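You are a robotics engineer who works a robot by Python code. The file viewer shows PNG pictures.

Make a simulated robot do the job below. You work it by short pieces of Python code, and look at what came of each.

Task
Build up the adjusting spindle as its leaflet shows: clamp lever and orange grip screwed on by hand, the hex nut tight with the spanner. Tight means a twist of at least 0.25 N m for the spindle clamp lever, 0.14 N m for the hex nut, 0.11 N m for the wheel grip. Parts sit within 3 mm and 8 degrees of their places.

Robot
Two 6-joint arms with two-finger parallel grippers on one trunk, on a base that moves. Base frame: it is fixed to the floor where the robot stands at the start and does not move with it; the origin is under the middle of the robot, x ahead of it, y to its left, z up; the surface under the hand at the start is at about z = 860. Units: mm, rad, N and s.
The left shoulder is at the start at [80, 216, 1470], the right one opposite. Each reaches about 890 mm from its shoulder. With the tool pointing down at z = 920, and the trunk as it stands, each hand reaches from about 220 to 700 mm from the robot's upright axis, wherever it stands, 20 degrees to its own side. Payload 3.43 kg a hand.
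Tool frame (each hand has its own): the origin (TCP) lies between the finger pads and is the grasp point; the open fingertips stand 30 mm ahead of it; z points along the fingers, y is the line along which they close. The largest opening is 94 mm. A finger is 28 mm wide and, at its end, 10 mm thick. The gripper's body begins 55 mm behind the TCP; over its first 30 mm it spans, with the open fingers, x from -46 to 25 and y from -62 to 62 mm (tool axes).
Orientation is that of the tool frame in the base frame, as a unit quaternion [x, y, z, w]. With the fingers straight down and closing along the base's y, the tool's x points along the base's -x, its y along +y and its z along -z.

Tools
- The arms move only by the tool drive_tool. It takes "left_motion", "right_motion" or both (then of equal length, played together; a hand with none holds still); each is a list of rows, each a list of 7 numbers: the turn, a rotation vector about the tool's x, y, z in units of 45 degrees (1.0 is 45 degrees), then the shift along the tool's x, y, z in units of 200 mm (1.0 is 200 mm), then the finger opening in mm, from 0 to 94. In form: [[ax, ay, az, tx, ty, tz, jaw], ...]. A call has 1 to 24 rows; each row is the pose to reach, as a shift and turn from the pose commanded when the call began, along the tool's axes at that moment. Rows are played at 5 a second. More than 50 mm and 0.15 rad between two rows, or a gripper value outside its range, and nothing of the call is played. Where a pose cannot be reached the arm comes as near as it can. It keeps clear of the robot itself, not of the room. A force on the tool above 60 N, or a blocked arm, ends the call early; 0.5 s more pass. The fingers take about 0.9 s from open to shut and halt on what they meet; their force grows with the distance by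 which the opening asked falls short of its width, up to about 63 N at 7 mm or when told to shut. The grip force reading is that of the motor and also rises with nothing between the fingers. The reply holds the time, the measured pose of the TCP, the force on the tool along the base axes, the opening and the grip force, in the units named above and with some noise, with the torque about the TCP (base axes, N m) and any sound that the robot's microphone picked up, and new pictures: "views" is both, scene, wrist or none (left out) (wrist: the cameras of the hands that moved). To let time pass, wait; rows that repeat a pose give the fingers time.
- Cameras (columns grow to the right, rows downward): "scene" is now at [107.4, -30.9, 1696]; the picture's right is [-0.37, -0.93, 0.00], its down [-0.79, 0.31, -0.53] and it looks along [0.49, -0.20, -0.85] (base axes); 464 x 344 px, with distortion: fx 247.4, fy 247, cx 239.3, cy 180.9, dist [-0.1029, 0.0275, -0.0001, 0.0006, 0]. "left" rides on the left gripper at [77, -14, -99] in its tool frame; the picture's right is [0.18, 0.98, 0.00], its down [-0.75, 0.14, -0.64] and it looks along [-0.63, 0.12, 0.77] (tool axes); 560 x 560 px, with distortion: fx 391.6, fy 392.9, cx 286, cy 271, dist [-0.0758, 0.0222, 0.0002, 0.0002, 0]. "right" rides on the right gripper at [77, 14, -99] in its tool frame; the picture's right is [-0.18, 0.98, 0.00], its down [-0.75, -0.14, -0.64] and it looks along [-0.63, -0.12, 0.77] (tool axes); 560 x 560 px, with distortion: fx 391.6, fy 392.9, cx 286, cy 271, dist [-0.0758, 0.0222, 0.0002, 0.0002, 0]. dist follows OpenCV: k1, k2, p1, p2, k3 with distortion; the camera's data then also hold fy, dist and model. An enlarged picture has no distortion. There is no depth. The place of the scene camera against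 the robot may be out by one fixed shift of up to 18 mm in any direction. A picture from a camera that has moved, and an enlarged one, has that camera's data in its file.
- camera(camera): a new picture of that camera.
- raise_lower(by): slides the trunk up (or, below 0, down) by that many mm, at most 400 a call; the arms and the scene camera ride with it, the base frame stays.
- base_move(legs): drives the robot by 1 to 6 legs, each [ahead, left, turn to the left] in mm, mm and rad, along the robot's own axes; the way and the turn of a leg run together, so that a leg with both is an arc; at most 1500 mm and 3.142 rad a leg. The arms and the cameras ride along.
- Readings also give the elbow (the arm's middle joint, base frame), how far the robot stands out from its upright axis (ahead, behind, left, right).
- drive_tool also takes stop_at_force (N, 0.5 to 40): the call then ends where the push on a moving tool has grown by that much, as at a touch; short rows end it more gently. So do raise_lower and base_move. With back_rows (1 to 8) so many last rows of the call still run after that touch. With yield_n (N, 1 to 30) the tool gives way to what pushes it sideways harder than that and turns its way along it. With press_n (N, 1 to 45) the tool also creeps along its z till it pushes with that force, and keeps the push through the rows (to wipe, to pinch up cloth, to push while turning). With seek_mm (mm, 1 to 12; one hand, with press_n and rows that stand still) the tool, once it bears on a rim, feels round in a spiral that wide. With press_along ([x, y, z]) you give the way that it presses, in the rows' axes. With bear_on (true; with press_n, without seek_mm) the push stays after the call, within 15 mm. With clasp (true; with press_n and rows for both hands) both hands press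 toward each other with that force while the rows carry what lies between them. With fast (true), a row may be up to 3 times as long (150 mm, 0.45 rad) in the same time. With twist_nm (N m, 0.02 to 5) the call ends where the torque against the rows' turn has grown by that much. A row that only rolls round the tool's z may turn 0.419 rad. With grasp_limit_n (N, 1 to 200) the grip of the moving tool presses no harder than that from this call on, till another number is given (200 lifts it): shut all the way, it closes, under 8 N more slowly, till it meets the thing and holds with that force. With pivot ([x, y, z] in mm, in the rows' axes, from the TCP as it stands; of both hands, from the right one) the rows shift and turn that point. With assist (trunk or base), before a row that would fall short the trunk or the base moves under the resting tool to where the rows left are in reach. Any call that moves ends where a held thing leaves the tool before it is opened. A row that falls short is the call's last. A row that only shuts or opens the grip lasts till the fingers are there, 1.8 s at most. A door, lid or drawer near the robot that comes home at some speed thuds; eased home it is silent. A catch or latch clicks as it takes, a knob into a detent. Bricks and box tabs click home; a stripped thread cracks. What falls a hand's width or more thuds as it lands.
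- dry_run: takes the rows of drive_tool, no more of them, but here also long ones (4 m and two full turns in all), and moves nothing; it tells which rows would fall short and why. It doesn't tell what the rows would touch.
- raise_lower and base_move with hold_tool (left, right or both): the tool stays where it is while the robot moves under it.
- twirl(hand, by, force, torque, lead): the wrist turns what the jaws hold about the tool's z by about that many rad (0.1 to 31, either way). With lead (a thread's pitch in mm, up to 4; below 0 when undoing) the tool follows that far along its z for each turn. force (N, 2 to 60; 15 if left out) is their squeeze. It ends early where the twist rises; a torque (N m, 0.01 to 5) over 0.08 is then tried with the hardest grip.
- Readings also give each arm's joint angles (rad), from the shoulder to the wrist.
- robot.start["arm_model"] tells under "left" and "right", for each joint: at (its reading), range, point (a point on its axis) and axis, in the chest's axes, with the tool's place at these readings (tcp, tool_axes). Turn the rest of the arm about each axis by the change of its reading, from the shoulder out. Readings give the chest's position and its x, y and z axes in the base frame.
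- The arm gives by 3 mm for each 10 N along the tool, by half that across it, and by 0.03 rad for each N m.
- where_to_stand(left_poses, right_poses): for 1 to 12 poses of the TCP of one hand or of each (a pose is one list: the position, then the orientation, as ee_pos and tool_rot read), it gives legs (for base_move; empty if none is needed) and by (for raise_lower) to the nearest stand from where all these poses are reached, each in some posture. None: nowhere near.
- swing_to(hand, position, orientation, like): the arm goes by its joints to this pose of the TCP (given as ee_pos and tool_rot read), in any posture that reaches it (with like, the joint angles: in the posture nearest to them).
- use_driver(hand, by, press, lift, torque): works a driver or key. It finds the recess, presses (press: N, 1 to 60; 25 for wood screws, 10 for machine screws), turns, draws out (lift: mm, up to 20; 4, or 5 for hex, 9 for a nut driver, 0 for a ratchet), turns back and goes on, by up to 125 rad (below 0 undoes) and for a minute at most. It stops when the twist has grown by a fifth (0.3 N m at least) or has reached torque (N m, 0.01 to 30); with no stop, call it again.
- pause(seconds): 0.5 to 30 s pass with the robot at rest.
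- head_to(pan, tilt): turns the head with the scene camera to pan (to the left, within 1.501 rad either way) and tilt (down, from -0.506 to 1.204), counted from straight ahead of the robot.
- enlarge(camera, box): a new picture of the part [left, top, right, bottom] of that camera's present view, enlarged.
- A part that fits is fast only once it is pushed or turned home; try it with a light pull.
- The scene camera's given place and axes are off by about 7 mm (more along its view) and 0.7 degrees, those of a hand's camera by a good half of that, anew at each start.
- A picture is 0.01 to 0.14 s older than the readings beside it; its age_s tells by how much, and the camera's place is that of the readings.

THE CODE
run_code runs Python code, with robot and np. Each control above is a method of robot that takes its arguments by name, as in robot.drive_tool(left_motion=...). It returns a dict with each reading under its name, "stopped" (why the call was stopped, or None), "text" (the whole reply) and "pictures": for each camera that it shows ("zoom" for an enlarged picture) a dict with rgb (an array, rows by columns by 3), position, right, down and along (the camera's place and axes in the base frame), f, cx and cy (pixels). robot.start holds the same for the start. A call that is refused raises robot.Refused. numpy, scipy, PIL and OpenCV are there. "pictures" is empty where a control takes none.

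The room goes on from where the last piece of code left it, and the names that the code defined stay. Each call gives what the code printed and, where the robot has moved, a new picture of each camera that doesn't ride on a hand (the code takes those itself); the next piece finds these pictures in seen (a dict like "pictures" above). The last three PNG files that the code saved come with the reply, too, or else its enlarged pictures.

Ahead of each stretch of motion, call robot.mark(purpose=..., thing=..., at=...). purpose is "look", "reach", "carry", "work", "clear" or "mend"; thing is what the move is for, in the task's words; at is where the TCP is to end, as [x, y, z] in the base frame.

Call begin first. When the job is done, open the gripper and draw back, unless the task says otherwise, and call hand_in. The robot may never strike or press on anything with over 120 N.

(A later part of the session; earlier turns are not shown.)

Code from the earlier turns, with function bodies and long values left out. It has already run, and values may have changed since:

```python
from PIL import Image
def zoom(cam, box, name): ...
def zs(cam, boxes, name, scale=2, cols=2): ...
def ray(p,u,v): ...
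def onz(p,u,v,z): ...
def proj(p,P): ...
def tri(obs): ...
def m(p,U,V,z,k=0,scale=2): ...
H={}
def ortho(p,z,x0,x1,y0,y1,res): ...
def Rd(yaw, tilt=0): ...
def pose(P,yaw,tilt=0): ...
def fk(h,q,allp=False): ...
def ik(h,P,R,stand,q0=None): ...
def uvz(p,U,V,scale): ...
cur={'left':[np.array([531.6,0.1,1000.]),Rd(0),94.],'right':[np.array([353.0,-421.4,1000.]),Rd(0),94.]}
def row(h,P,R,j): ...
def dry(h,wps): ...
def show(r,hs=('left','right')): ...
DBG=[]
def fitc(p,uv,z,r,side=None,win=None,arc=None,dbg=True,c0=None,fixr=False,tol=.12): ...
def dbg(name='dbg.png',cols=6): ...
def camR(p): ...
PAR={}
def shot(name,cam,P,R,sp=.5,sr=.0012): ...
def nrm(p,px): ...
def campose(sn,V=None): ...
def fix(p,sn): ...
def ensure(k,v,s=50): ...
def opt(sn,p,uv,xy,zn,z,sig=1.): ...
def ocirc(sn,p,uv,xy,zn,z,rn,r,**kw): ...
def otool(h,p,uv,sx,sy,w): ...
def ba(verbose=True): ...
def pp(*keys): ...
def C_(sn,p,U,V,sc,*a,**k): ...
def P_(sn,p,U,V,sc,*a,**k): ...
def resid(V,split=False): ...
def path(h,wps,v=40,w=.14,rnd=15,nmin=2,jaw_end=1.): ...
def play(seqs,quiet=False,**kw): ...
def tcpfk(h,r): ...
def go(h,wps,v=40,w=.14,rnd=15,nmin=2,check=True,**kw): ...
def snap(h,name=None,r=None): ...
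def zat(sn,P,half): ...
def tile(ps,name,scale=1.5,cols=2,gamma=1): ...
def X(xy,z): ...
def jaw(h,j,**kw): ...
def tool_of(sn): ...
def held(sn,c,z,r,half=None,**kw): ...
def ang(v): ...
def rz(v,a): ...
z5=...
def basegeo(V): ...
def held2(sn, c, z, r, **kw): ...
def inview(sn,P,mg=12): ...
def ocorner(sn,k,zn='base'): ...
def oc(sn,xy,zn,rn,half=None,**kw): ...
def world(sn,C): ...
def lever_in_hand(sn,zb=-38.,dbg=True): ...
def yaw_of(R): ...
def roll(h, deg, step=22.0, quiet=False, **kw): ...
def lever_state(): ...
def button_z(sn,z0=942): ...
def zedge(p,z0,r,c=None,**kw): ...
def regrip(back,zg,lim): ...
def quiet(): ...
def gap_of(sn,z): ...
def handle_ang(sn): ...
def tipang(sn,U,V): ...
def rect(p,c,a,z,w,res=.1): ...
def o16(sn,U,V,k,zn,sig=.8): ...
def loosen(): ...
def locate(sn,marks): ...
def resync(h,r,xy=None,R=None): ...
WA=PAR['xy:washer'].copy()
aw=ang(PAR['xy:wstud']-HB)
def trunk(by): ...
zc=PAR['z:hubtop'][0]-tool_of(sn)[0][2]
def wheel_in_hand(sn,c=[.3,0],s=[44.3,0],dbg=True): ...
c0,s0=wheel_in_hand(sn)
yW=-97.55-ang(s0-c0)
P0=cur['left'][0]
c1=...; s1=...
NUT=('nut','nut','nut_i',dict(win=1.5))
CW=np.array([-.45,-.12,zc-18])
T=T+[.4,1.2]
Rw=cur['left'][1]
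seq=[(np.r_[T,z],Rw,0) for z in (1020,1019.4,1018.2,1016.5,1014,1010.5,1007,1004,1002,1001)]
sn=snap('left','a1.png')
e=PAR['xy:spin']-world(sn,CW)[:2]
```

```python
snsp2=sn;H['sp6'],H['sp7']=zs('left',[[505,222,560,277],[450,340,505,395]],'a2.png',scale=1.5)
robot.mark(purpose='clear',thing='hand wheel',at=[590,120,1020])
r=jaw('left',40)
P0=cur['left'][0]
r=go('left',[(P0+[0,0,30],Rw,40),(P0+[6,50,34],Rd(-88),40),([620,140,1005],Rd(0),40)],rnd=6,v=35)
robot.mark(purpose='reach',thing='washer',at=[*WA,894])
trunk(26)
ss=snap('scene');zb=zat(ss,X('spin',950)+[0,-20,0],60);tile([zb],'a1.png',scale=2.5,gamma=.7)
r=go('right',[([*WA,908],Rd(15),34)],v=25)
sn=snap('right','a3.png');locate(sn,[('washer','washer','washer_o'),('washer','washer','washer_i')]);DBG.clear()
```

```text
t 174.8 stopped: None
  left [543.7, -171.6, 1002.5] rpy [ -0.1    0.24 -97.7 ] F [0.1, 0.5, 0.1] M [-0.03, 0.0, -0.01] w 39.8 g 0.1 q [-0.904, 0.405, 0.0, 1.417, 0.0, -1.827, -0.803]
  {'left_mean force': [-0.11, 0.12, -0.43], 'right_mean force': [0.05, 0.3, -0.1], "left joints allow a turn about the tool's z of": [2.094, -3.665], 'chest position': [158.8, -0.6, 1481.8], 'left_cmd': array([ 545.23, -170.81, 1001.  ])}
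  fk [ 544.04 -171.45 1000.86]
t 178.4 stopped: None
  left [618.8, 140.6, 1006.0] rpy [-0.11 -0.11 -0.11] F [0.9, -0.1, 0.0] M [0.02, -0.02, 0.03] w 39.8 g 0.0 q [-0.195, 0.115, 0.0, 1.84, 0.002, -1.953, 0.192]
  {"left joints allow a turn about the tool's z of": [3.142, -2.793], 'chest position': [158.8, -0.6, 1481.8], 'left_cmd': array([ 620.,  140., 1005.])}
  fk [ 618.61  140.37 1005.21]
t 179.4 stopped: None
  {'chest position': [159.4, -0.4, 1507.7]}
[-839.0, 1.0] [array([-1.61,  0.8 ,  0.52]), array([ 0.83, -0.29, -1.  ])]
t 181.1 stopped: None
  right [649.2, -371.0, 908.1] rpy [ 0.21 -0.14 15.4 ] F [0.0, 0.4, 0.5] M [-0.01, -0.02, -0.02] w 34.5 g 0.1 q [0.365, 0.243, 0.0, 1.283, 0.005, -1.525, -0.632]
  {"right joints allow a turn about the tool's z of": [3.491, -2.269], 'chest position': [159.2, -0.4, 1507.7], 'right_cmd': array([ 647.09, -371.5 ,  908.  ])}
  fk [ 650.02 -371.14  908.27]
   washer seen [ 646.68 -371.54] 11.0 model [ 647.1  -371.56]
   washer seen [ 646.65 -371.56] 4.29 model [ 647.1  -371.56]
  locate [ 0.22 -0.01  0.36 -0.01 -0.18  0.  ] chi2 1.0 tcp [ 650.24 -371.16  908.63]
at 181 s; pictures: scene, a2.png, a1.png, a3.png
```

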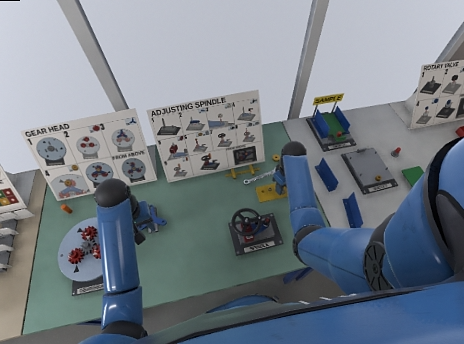

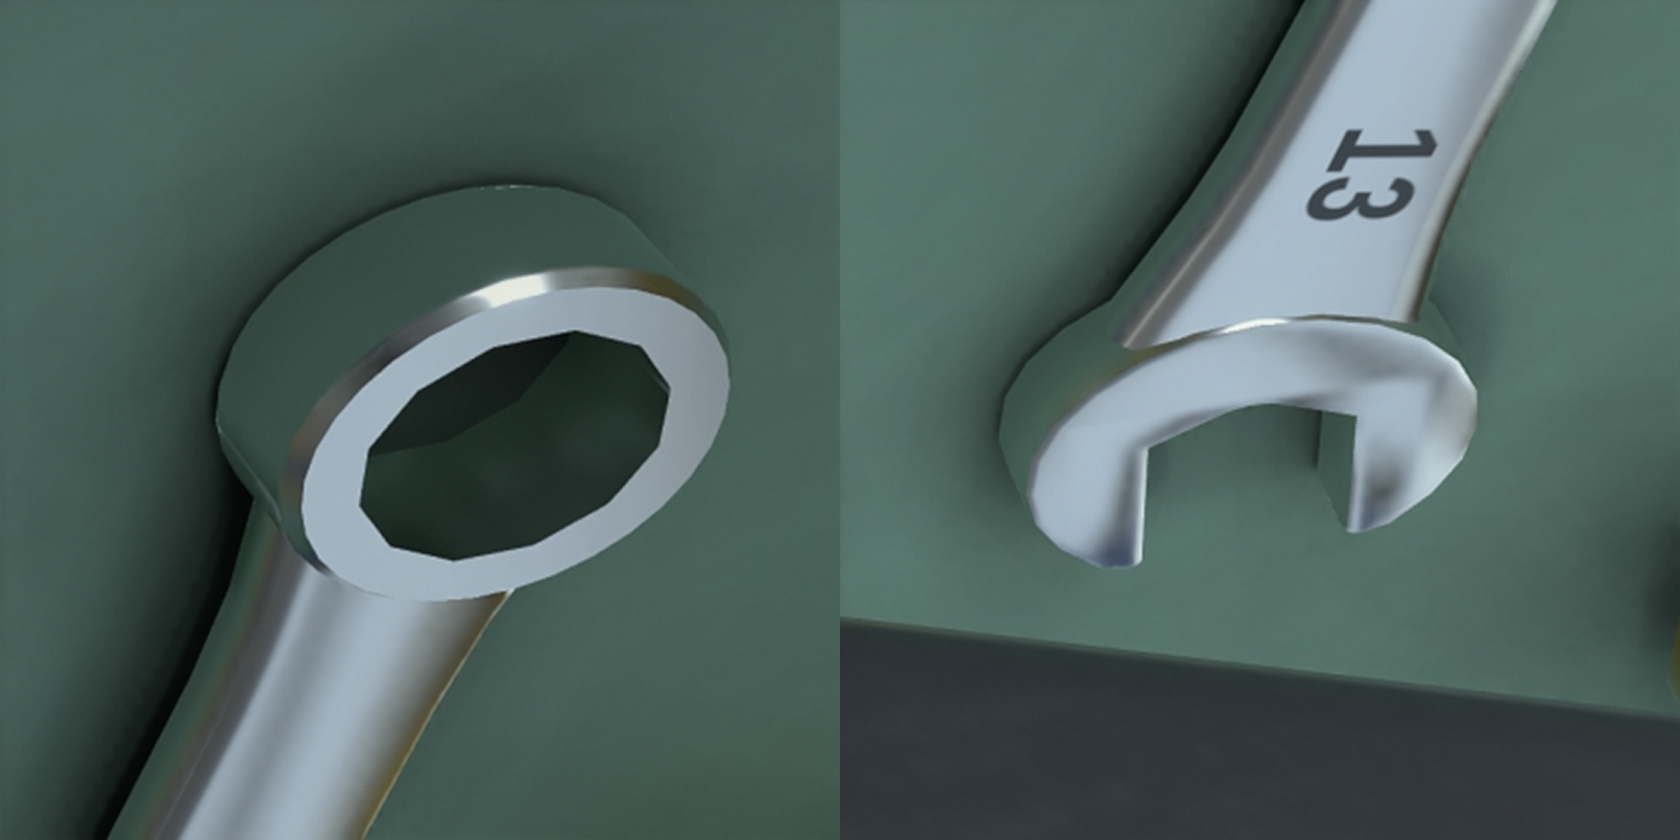

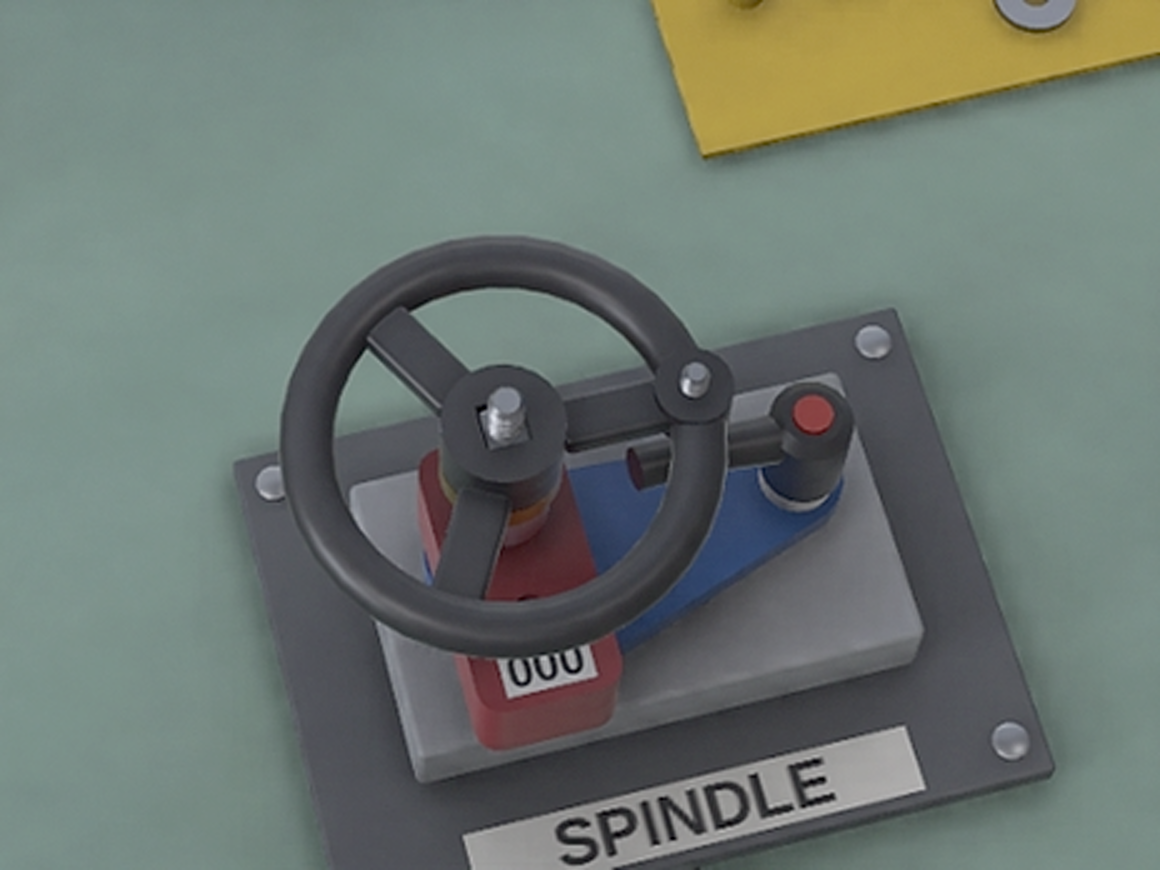

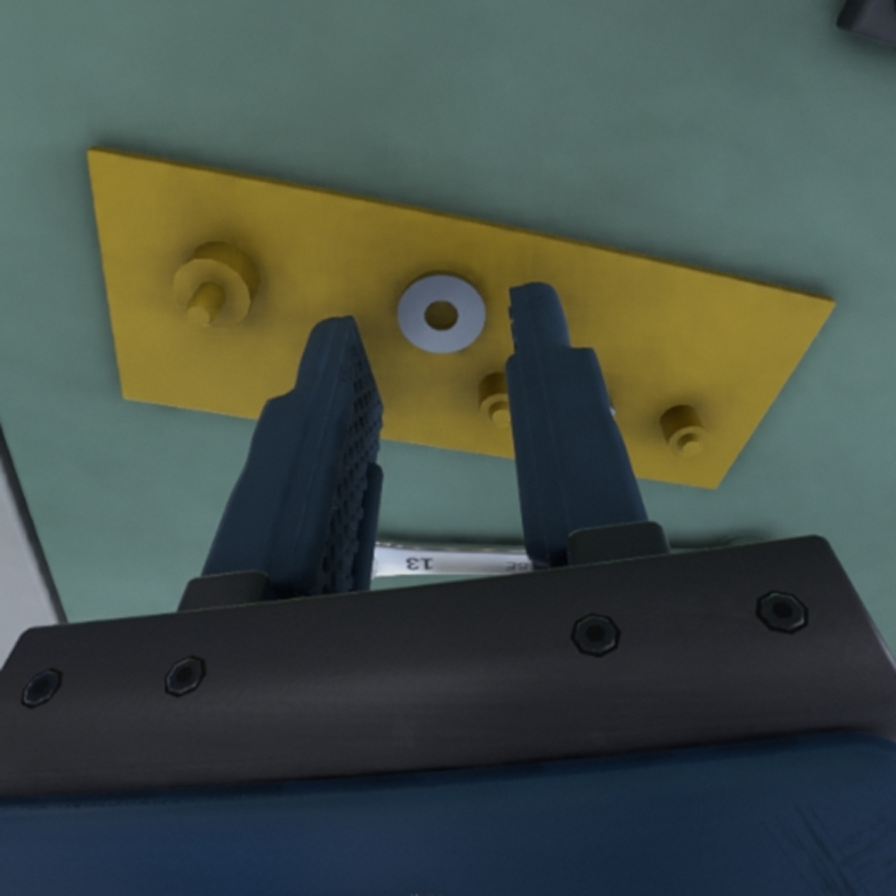

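```python
cur['right'][0]=tool_of(sn)[0]-[.3,0,.6];cur['right'][1]=Rd(15.3)
r=go('right',[([*WA,900],Rd(15),34),([*WA,893.2],Rd(15),34)],v=6,rnd=2)
sn=snap('right');locate(sn,[('washer','washer','washer_o'),('washer','washer','washer_i')]);DBG.clear();pp('z:tray','z:washer')
```

```text
t 182.6 stopped: None
  right [645.9, -372.4, 893.3] rpy [-0.03 -0.23 14.7 ] F [0.4, 0.4, 3.6] M [0.04, -0.01, -0.03] w 34.5 g 0.0 q [0.37, 0.236, 0.0, 1.246, 0.002, -1.48, -0.627]
  {"right joints allow a turn about the tool's z of": [3.491, -2.269], 'chest position': [159.1, -0.2, 1507.8], 'right_cmd': array([ 647.09, -371.5 ,  893.2 ])}
  fk [ 644.59 -372.06  893.58]
   washer seen [ 645.99 -371.99] 10.93 model [ 647.1  -371.56]
   washer seen [ 645.97 -371.99] 4.26 model [ 647.1  -371.56]
  locate [ 0.47  0.41  0.94  0.14 -0.45  0.01] chi2 4.3 tcp [ 645.06 -371.65  894.53]
z:tray [864.03] +- [0.5]
z:washer [867.03] +- [0.49]
at 183 s; pictures: scene, 572_zoom.png, 573_zoom.png
```

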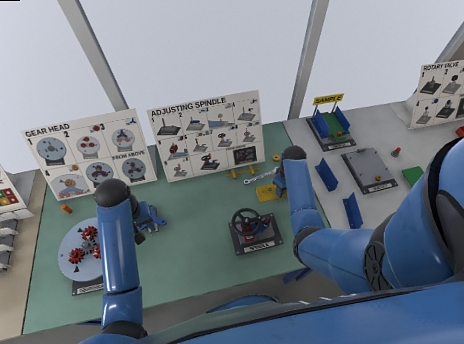

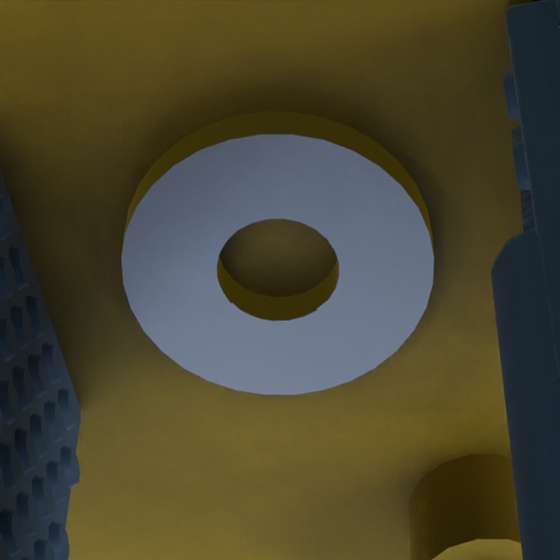

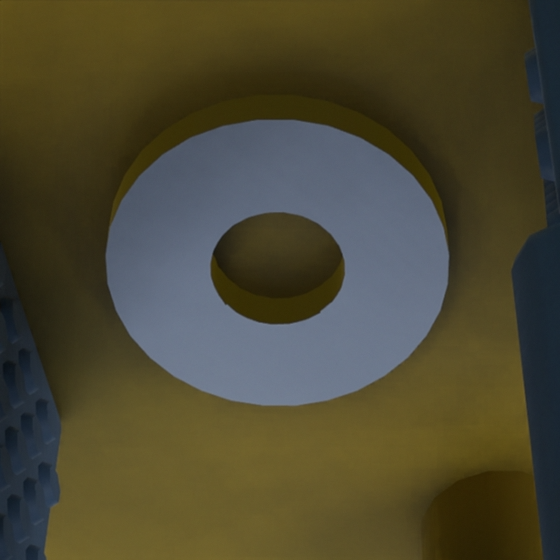

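```python
zc=PAR['z:washer'][0]-tool_of(sn)[0][2]
cur['right'][0]=cur['right'][0]+[-1.3,0,0]
r=jaw('right',0,grasp_limit_n=15)
sn=snap('right');CWs,_=held2(sn,[2,0],zc,PAR['r:washer_o'][0],win=2);print(zc,CWs)
T=PAR['xy:spin']-rz(CWs[:2],15)
robot.mark(purpose='carry',thing='washer',at=[*T,1007])
P0=cur['right'][0]
assert r['right_width']>18
r=go('right',[(P0+[-3,3,60],Rd(15),0),([T[0]+30,T[1]-75,1029],Rd(15),0),([*T,1027],Rd(15),0)],rnd=12,v=32)
sn=snap('right','a1.png');CWs,_=held2(sn,CWs[:2],CWs[2],PAR['r:washer_o'][0],win=1);print(CWs,held2(sn,CWs[:2],CWs[2],PAR['r:washer_i'][0],win=1));dbg()
```

```text
t 183.9 stopped: None
  right [644.7, -369.7, 894.5] rpy [ 0.    0.   15.06] F [-1.2, -0.9, 2.9] M [-0.02, 0.01, 0.02] w 21.1 g 11.9 q [0.368, 0.236, 0.0, 1.246, 0.0, -1.484, -0.628]
  {'left_mean force': [0.08, 0.07, -0.22], 'right_mean force': [0.24, 0.12, 3.46], "right joints allow a turn about the tool's z of": [3.491, -2.269], 'chest position': [159.0, 1.5, 1507.8], 'right_cmd': array([ 645.79, -371.5 ,  893.2 ])}
  fk [ 643.99 -371.33  893.58]
-27.498785764692002 [  3.1   -0.21 -27.92]
t 186.7 stopped: None
  right [541.5, -171.0, 1027.8] rpy [-0.11  0.02 15.06] F [0.3, 0.8, 0.9] M [0.01, -0.01, -0.03] w 21.1 g 12.5 q [-0.145, -0.108, 0.0, 2.075, -0.002, -1.967, -0.117]
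  {"right joints allow a turn about the tool's z of": [2.967, -2.793], 'chest position': [159.4, 1.3, 1507.8], 'right_cmd': array([ 540.5 , -171.49, 1027.  ])}
  fk [ 541.16 -171.88 1026.42]
[  3.08  -0.12 -27.79] (array([  2.44,   0.04, -26.84]), np.float64(4.3221229751368995))
at 187 s; pictures: scene, a1.png, dbg.png
```

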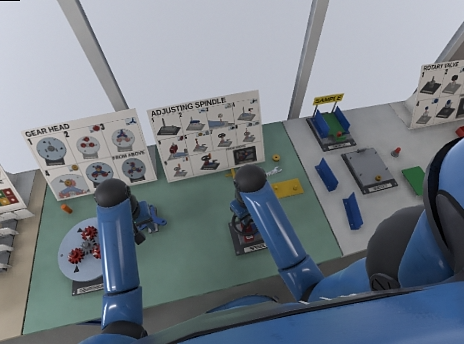

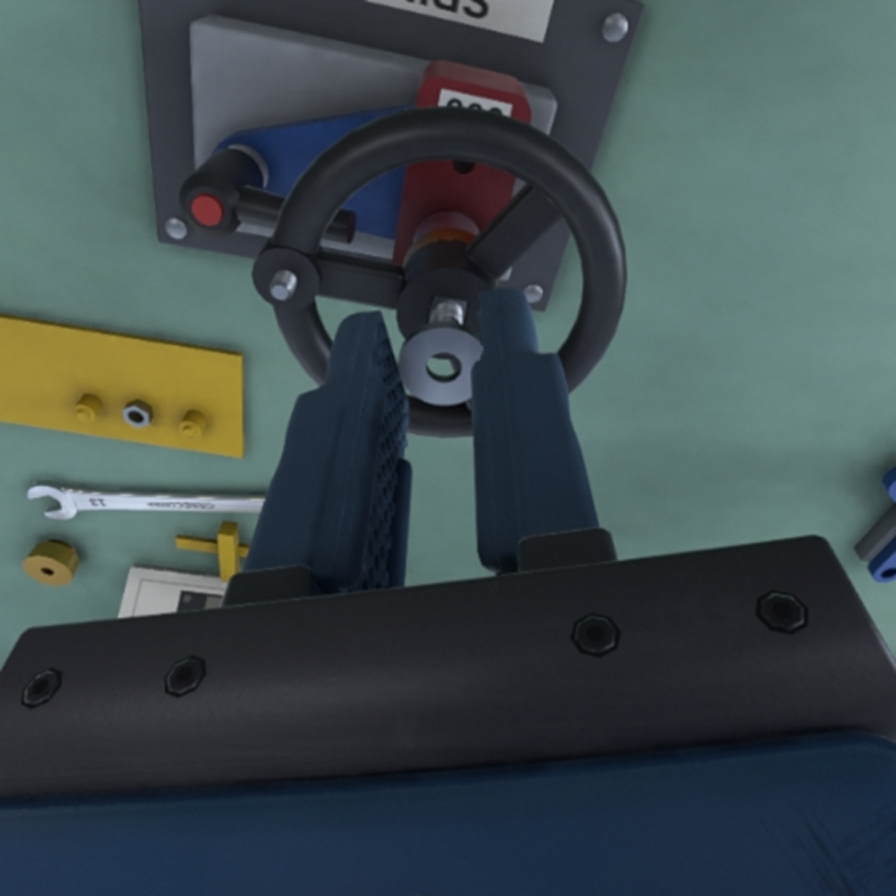

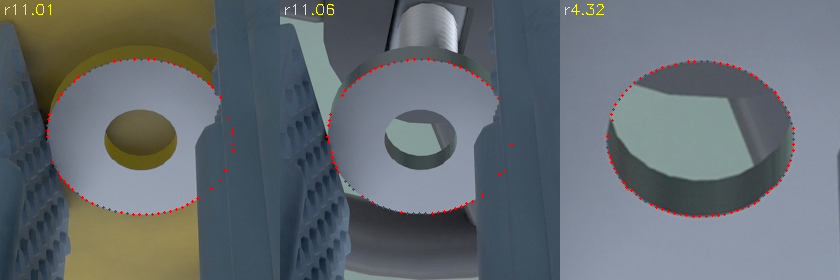

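```python
CWs=np.array([2.7,-.03,-27.25])
ensure('xy:btn',PAR['xy:stud'],.3);ensure('z:btn',938.3,.5);BTN=('btn','btn','button',dict(win=1.2,arc=[(70,290)]))
ensure('xy:gs',PAR['xy:spin']+rz([44,0],-97.6),1.5);ensure('z:gs',979.7,.7);ensure('z:gboss',972.8,.7);GS=('gs','gs','wtip',dict(win=1.))
ocorner(sn,'lab1');oc(sn,*NUT[:3],win=1.5);oc(sn,*BTN[:3],**BTN[3]);zg=oc(sn,'gs','gboss','wboss',win=2.,arc=[(70,290)]);o16(sn,176,229,'b2','bolt');o16(sn,243,457,'t1','tray')
loosen();ba(False);pp('gs','btn','gboss','s:'+sn);e=PAR['xy:spin']-world(sn,CWs)[:2];print('err',e,world(sn,CWs));dbg()
snsp3=sn;H['sp8'],=zs('right',[[8,285,62,339]],'a2.png',scale=1.5);H['nutz']=zat(sn,X('nut','nut'),14)
```

```text
nut seen [ 672.83 -327.57] 4.22 model [ 673.98 -328.49]
   btn seen [ 533.04 -244.8 ] 4.46 model [ 533.69 -245.28]
   gs seen [ 536.83 -213.83] 8.9 model [ 537.73 -214.51]
chi2 113.6 nobs 184
s:r70 [ 0.25 -0.09  0.56 -0.8  -1.08 -0.6 ] +- [0.27 0.28 0.33 1.55 1.59 0.98]
xy:btn [ 533.65 -245.26] +- [0.21 0.21]
xy:gs [ 537.49 -214.16] +- [0.41 0.28]
z:btn [938.2] +- [0.42]
z:gboss [972.73] +- [0.61]
z:gs [979.7] +- [0.7]
err [-0.51  0.49] [ 544.07 -171.38  999.73]
at 187 s; pictures: dbg.png, a2.png
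```

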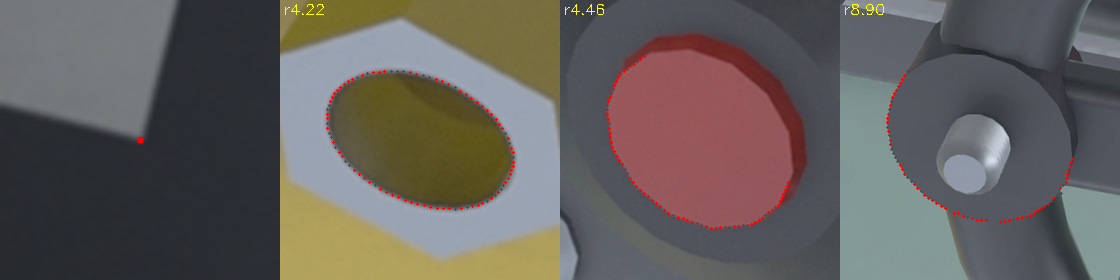

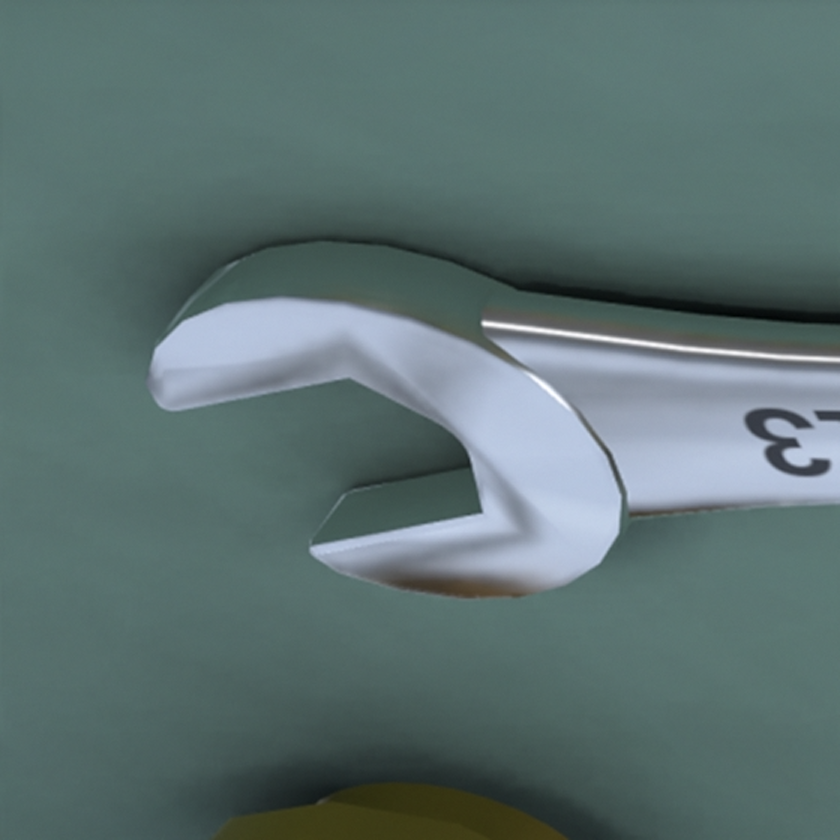

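```python
T=cur['right'][0][:2]+[-.9,.45]
seq=[(np.r_[T,z],Rd(15),0) for z in (1025.5,1023,1021,1019.5,1018,1016.5,1014.5,1012,1009,1007,1006)]
r=play({'right':seq},stop_at_force=3.5)
sn=snap('right','a1.png');locate(sn,['lab1',NUT,BTN]);print(world(sn,CWs),held2(sn,CWs[:2],CWs[2],PAR['r:washer_o'][0],win=1));DBG.clear()
tile([zat(sn,X('spin',978),20)],'a2.png',gamma=.7)
Image.fromarray(np.hstack([rect(fix(H['nutz'],snsp3),PAR['xy:nut'],0,PAR['z:nut'][0],12,.03),rect(fix(z5[1],'r5'),PAR['xy:nut'],0,PAR['z:nut'][0],12,.03)])).save('a3.png');pp('nut')
```

```text
(pose estimate reset to the reading; aim was [ 539.6  -171.04 1006.  ] )
t 188.7 stopped: stopped in row 7 (right hand): the force on the tool changed by as much as was asked; the commanded pose now lies on the row's line, as far along as the tool got
  right [539.7, -170.4, 1018.8] rpy [ 0.    0.   15.06] F [1.6, 0.1, 0.3] M [-0.02, -0.05, 0.0] w 21.1 g 12.2 q [-0.147, -0.119, 0.0, 2.061, 0.0, -1.939, -0.113]
  {"right joints allow a turn about the tool's z of": [2.967, -2.793], 'chest position': [159.4, 1.3, 1507.8], 'stopped in row 7 (right hand)': "the force on the tool changed by as much as was asked; the commanded pose now lies on the row's line, as far along as the tool got", 'right_cmd': array([ 539.6 , -171.04, 1006.  ])}
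  fk [ 539.76 -171.09 1018.75]
   nut seen [ 674.37 -328.98] 4.24 model [ 673.97 -328.49]
   btn seen [ 533.94 -245.52] 4.48 model [ 533.65 -245.26]
  locate [-0.28  0.26  0.01 -0.    1.1   1.11] chi2 1.3 tcp [ 539.47 -170.84 1018.76]
[ 542.15 -170.16  991.52] (array([  2.15,   0.19, -26.24]), np.float64(11.138202456140354))
r:nut_i [4.25] +- [0.03]
xy:nut [ 673.97 -328.49] +- [0.35 0.36]
z:nut [870.61] +- [0.63]
at 189 s; pictures: scene, a1.png, a2.png, a3.png
```

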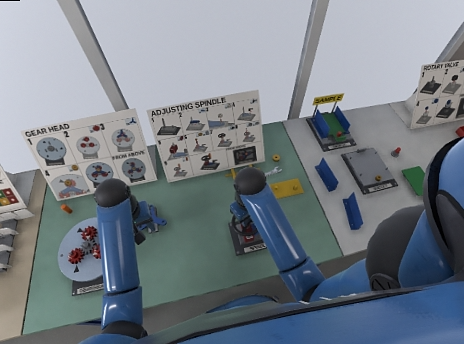

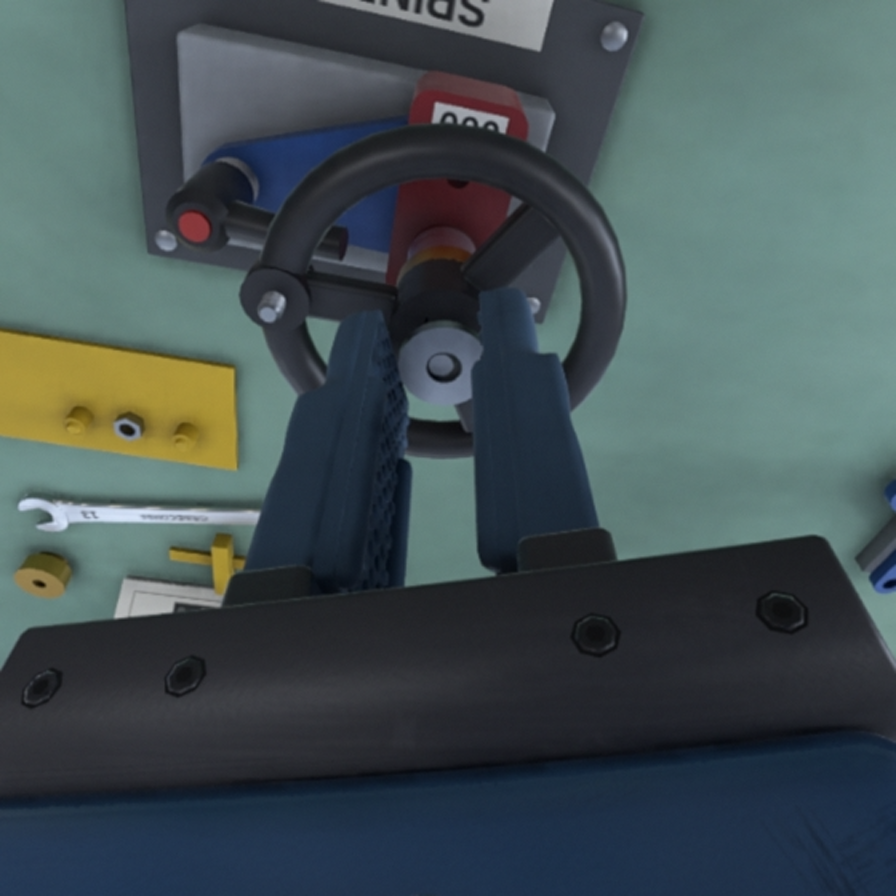

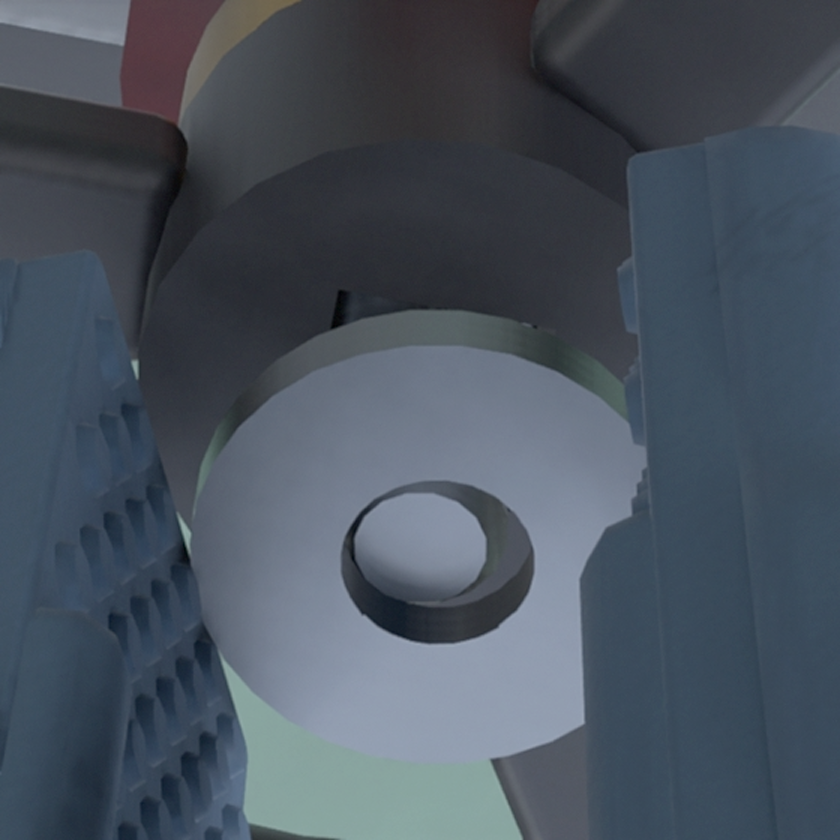

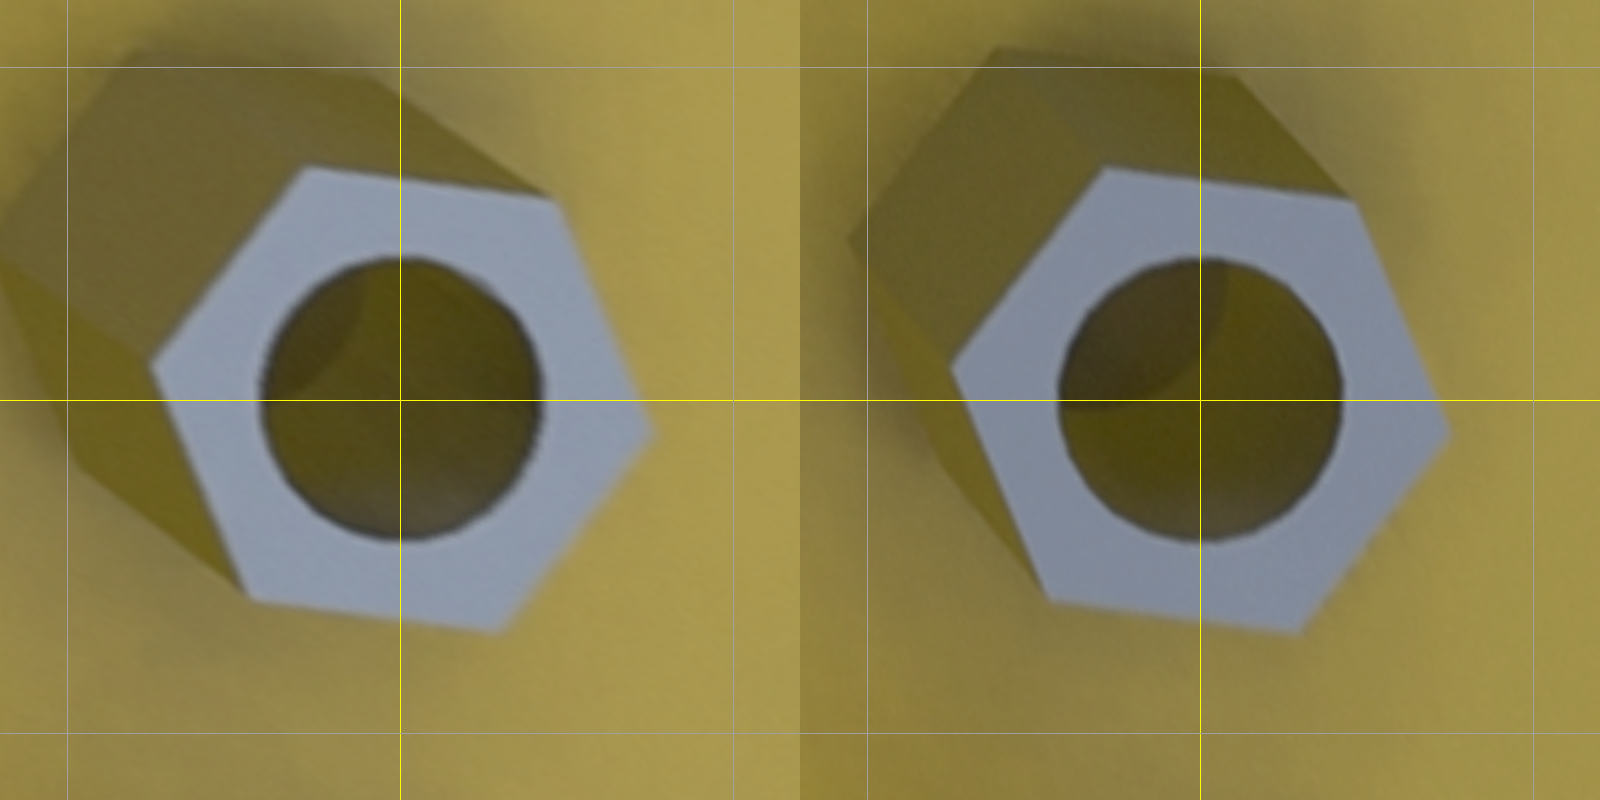

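```python
resync('right',r,R=Rd(15))
T=T+[1.15,-.6]
seq=[(np.r_[T,z],Rd(15),0) for z in (1018.7,1018,1016.7,1014.7,1012,1009,1007,1006)]
r=play({'right':seq},stop_at_force=3.5)
sn=snap('right');locate(sn,['lab1',NUT,BTN]);print(world(sn,CWs),held2(sn,CWs[:2],CWs[2],PAR['r:washer_o'][0],win=1));DBG.clear()
tile([zat(sn,X('spin',978),20)],'a2.png',gamma=.7)
```

```text
t 190.6 stopped: None
  right [540.1, -170.5, 1005.8] rpy [ 0.    0.   15.06] F [0.6, -0.2, 0.3] M [0.01, 0.01, 0.01] w 21.1 g 11.4 q [-0.143, -0.126, 0.0, 2.025, 0.0, -1.899, -0.117]
  {"right joints allow a turn about the tool's z of": [2.967, -2.793], 'chest position': [159.5, 1.2, 1507.8], 'right_cmd': array([ 540.75, -171.64, 1006.  ])}
  fk [ 539.96 -172.29 1005.43]
   nut seen [ 672.37 -328.61] 4.22 model [ 673.97 -328.49]
   btn seen [ 532.74 -245.51] 4.45 model [ 533.65 -245.26]
  locate [ 0.35  0.65  1.    0.24 -0.74  1.07] chi2 5.1 tcp [ 540.3  -171.65 1006.44]
[ 542.95 -170.97  979.19] (array([  2.17,   0.19, -26.26]), np.float64(11.136048594812458))
at 191 s; pictures: scene, a2.png
```

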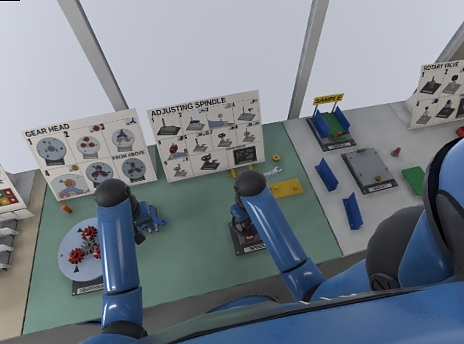

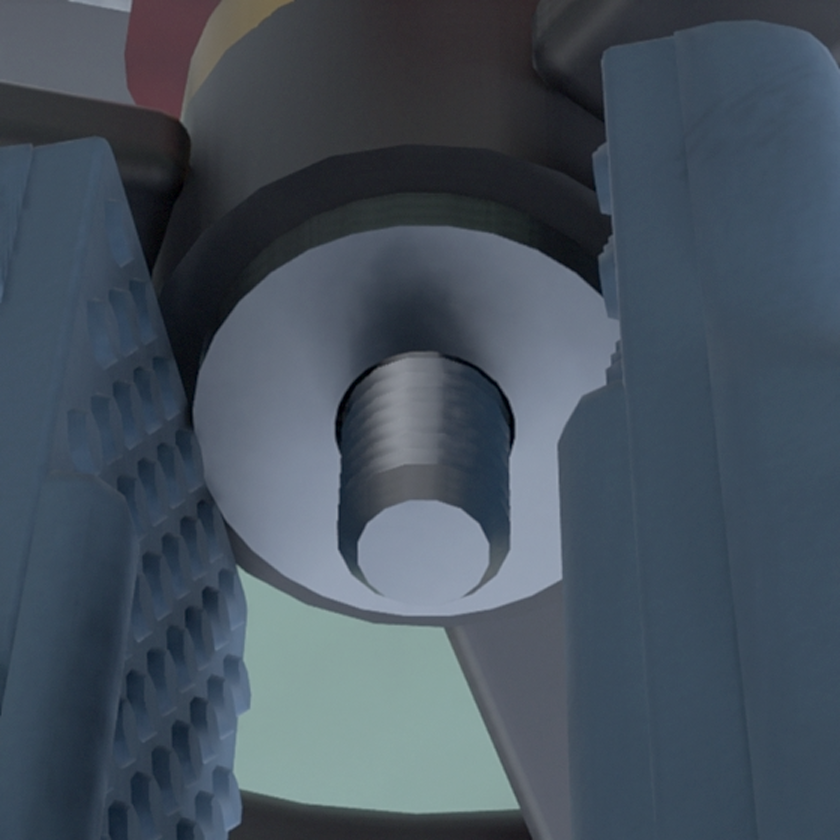

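```python
NT=PAR['xy:nut'].copy();yn=58.
robot.mark(purpose='clear',thing='washer',at=[550,-190,1028])
r=jaw('right',30)
robot.mark(purpose='reach',thing='hex nut',at=[*NT,895])
P0=cur['right'][0]
r=go('right',[(P0+[0,0,24],Rd(15),30),(P0+[35,-45,24],Rd(25),28),([NT[0]-8,NT[1]+10,960],Rd(yn),26),([*NT,914],Rd(yn),26)],rnd=6,v=30)
sn=snap('right','a1.png');locate(sn,[NUT]);P,R=tool_of(sn);print((R*Rd(0).inv()).inv().apply(X('nut','nut')-P),cur['right'][0]-P);dbg()
```

```text
t 191.3 stopped: None
  right [540.4, -170.5, 1005.5] rpy [ 0.    0.   15.06] F [-0.5, -0.7, -0.2] M [-0.01, -0.04, -0.02] w 30.3 g 0.1 q [-0.143, -0.124, 0.0, 2.025, 0.0, -1.899, -0.117]
  {'left_mean force': [-0.05, 0.1, -0.17], 'right_mean force': [0.21, -0.01, 0.01], "right joints allow a turn about the tool's z of": [2.967, -2.793], 'chest position': [159.5, 1.2, 1507.8], 'right_cmd': array([ 540.75, -171.64, 1006.  ])}
  fk [ 540.95 -172.15 1006.04]
t 194.2 stopped: None
  right [671.5, -328.0, 913.3] rpy [-0.11 -0.2  57.9 ] F [-0.1, -1.9, -0.1] M [-0.02, -0.01, 0.01] w 27.3 g 0.0 q [0.257, 0.265, 0.0, 1.264, 0.003, -1.527, -1.265]
  {"right joints allow a turn about the tool's z of": [4.189, -1.745], 'chest position': [160.1, 0.3, 1507.3], 'right_cmd': array([ 673.97, -328.49,  914.  ])}
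  fk [ 671.85 -328.39  912.01]
   nut seen [ 673.48 -329.3 ] 4.27 model [ 673.97 -328.49]
  locate [ 0.36  0.67  0.28  0.26 -0.12  0.02] chi2 2.2 tcp [ 672.22 -327.72  912.29]
[  0.13  -1.85 -41.68] [ 1.76 -0.77  1.71]
at 194 s; pictures: scene, a1.png, dbg.png
```

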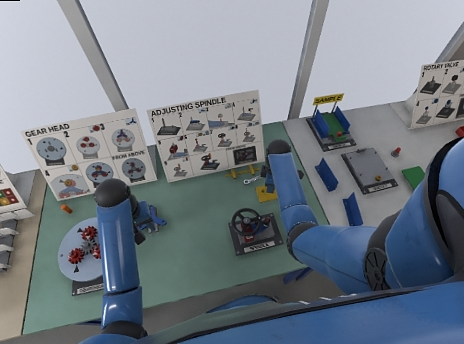

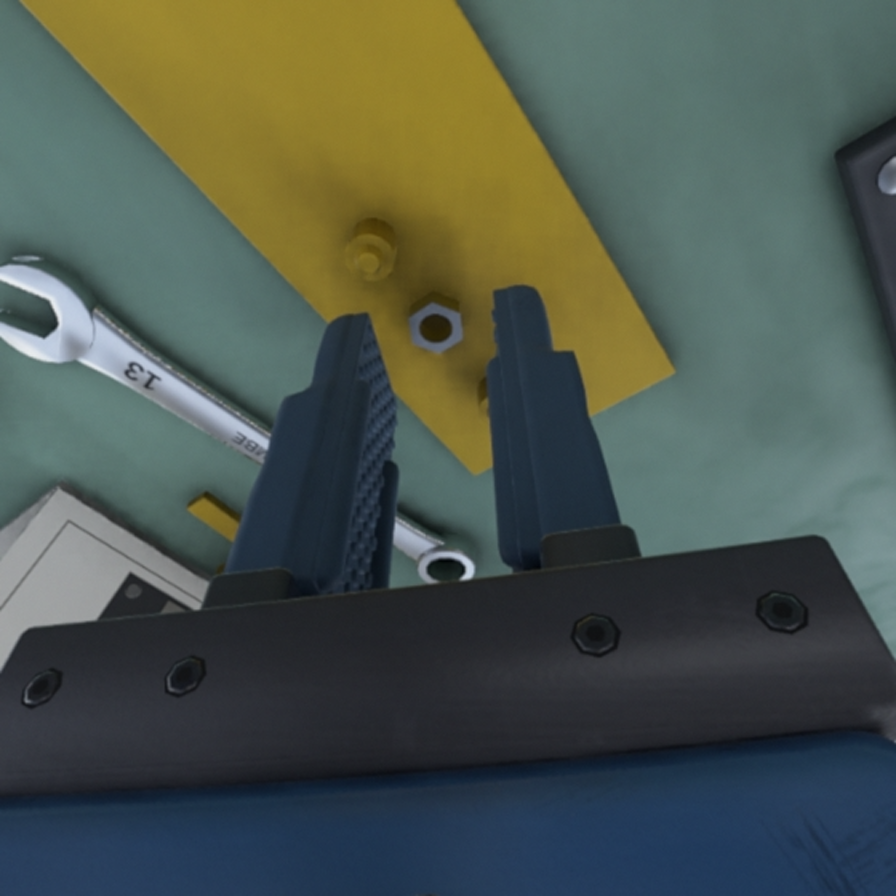

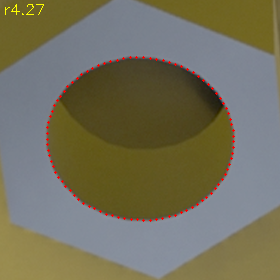

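```python
snsp4=sn;H['sp9'],=zs('right',[[0,150,90,240]],'a3.png',scale=1.5)
cur['right'][0]=cur['right'][0]-[1.1,-.5,1.2]
r=go('right',[([*NT,905],Rd(yn),23),([*NT,895.2],Rd(yn),23)],v=8,rnd=2)
sn=snap('right');locate(sn,[NUT]);P,R=tool_of(sn);d=(R*Rd(0).inv()).inv().apply(X('nut','nut')-P);print(d,cur['right'][0]-P)
assert abs(r['right_contact_force'][2])<2.5
r=jaw('right',0,grasp_limit_n=15)
sn=snap('right');zc=d[2];cn,rn=held(sn,[d[0],0],zc,4.25,win=1.2,arc=[(-170,40)]);print(cn,rn);tile([zat(sn,X('nut','nut'),14)],'a1.png');dbg()
```

```text
t 195.6 stopped: None
  right [674.2, -327.4, 896.6] rpy [-0.11 -0.2  57.9 ] F [-0.1, 0.5, 0.0] M [0.01, 0.03, 0.01] w 24.3 g 0.1 q [0.257, 0.284, 0.0, 1.187, 0.003, -1.468, -1.265]
  {"right joints allow a turn about the tool's z of": [4.189, -1.745], 'chest position': [159.9, 0.3, 1507.3], 'right_cmd': array([ 673.97, -328.49,  895.2 ])}
  fk [ 674.95 -329.2   896.33]
   nut seen [ 674.16 -329.35] 4.26 model [ 673.97 -328.49]
  locate [-0.25  0.79  0.13  0.19  0.11 -0.01] chi2 2.1 tcp [ 674.7  -328.41  896.47]
[ -0.55   0.63 -25.85] [-0.73 -0.07 -1.27]
t 196.9 stopped: None
  right [674.4, -327.3, 897.0] rpy [-0.11 -0.2  57.9 ] F [-0.1, 0.0, 0.6] M [-0.01, 0.01, 0.01] w 12.7 g 15.7 q [0.257, 0.284, 0.0, 1.187, 0.002, -1.47, -1.265]
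  {'left_mean force': [-0.03, -0.04, 0.09], 'right_mean force': [-0.02, -0.03, 0.1], "right joints allow a turn about the tool's z of": [4.189, -1.745], 'chest position': [160.0, 0.3, 1507.3], 'right_cmd': array([ 673.97, -328.49,  895.2 ])}
  fk [ 674.5  -329.3   896.33]
[-1.13 -0.06] 4.277127208899924
at 197 s; pictures: scene, a3.png, a1.png, dbg.png
```

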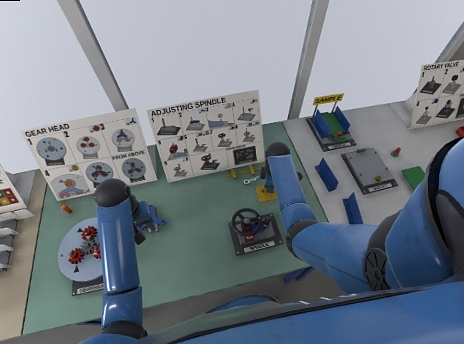

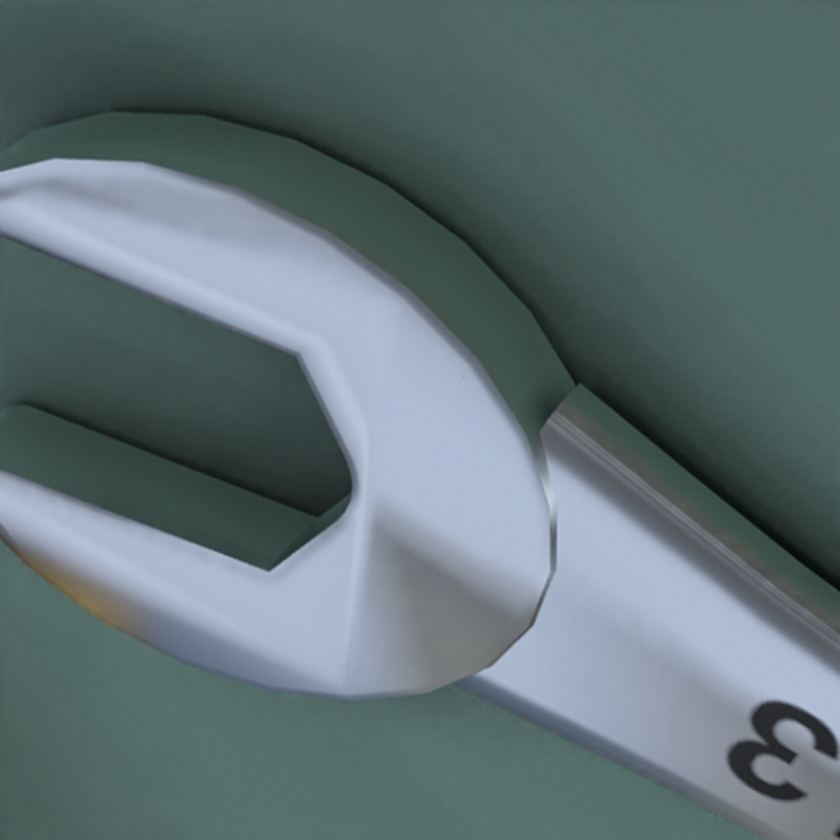

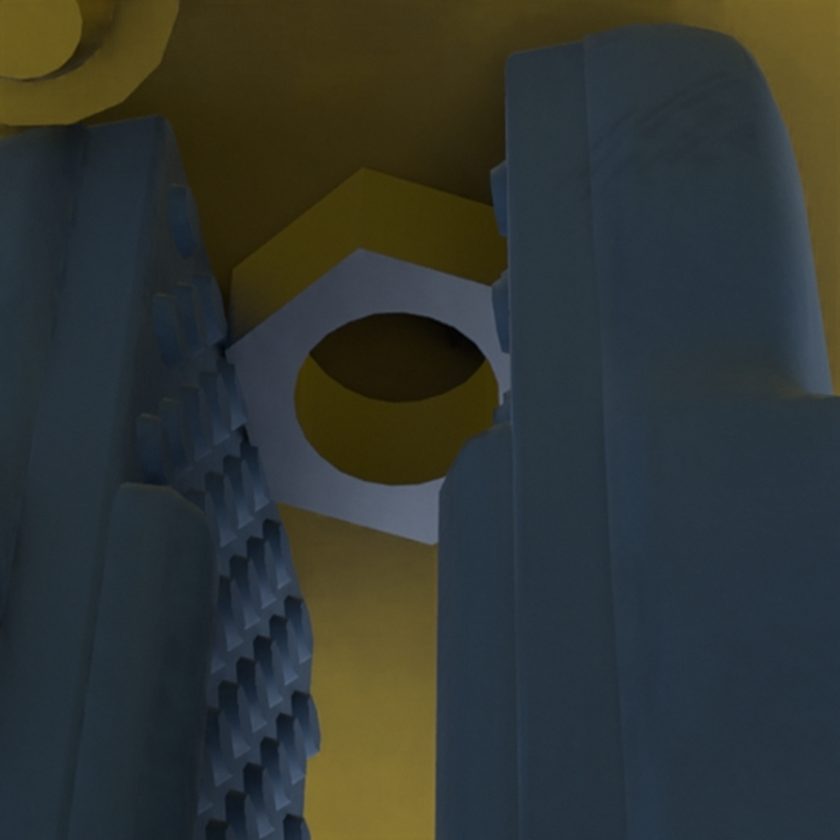

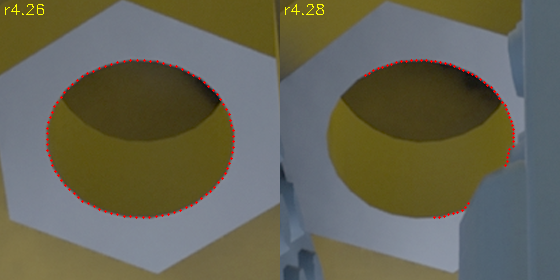

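```python
y2=105.;T=PAR['xy:spin']-rz(cn,y2)
robot.mark(purpose='carry',thing='hex nut',at=[*T,1016])
P0=cur['right'][0]
r=go('right',[(P0+[-2,2,55],Rd(yn),0),([T[0]+40,T[1]-52,1031],Rd(y2-8),0),([*T,1027],Rd(y2),0)],rnd=12,v=30)
sn=snap('right','a1.png');cn,rn=held(sn,cn,zc,4.25,win=1.2,arc=[(-70,170)]);print(cn,rn)
locate(sn,['lab2','lab3',('gs','gboss','wboss',dict(win=1.5,arc=[(70,290)]))]);CN=np.array([*cn,zc-6.5]);e=PAR['xy:spin']-world(sn,CN)[:2];print('err',e,world(sn,CN));z=zat(sn,X('spin',985),16);tile([z],'a2.png',gamma=.7)
print(fitc(fix(z,sn),None,979.,11.05,c0=PAR['xy:spin'],arc=[(-50,50)],win=1.2,fixr=True)[:2]);dbg()
```

```text
t 199.8 stopped: None
  right [542.7, -171.0, 1028.2] rpy [  0.     0.   104.95] F [0.3, -0.5, -0.8] M [0.02, 0.0, 0.0] w 12.7 g 16.7 q [-0.145, -0.101, 0.0, 2.073, -0.002, -1.972, -1.684]
  {"right joints allow a turn about the tool's z of": [4.538, -1.222], 'chest position': [159.9, 0.3, 1507.3], 'right_cmd': array([ 543.21, -169.82, 1027.  ])}
  fk [ 543.26 -171.63 1027.94]
[-1.11 -0.04] 4.311353170384992
   gs seen [ 538.14 -214.89] 8.91 model [ 537.49 -214.16]
  locate [-0.6   0.64  0.38  0.24  0.4  -0.32] chi2 2.8 tcp [ 542.66 -170.98 1028.32]
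err [0.58 1.21] [ 542.98 -172.1   995.97]
(array([ 542.84, -170.76]), np.float64(11.05))
at 200 s; pictures: scene, a1.png, a2.png, dbg.png
```

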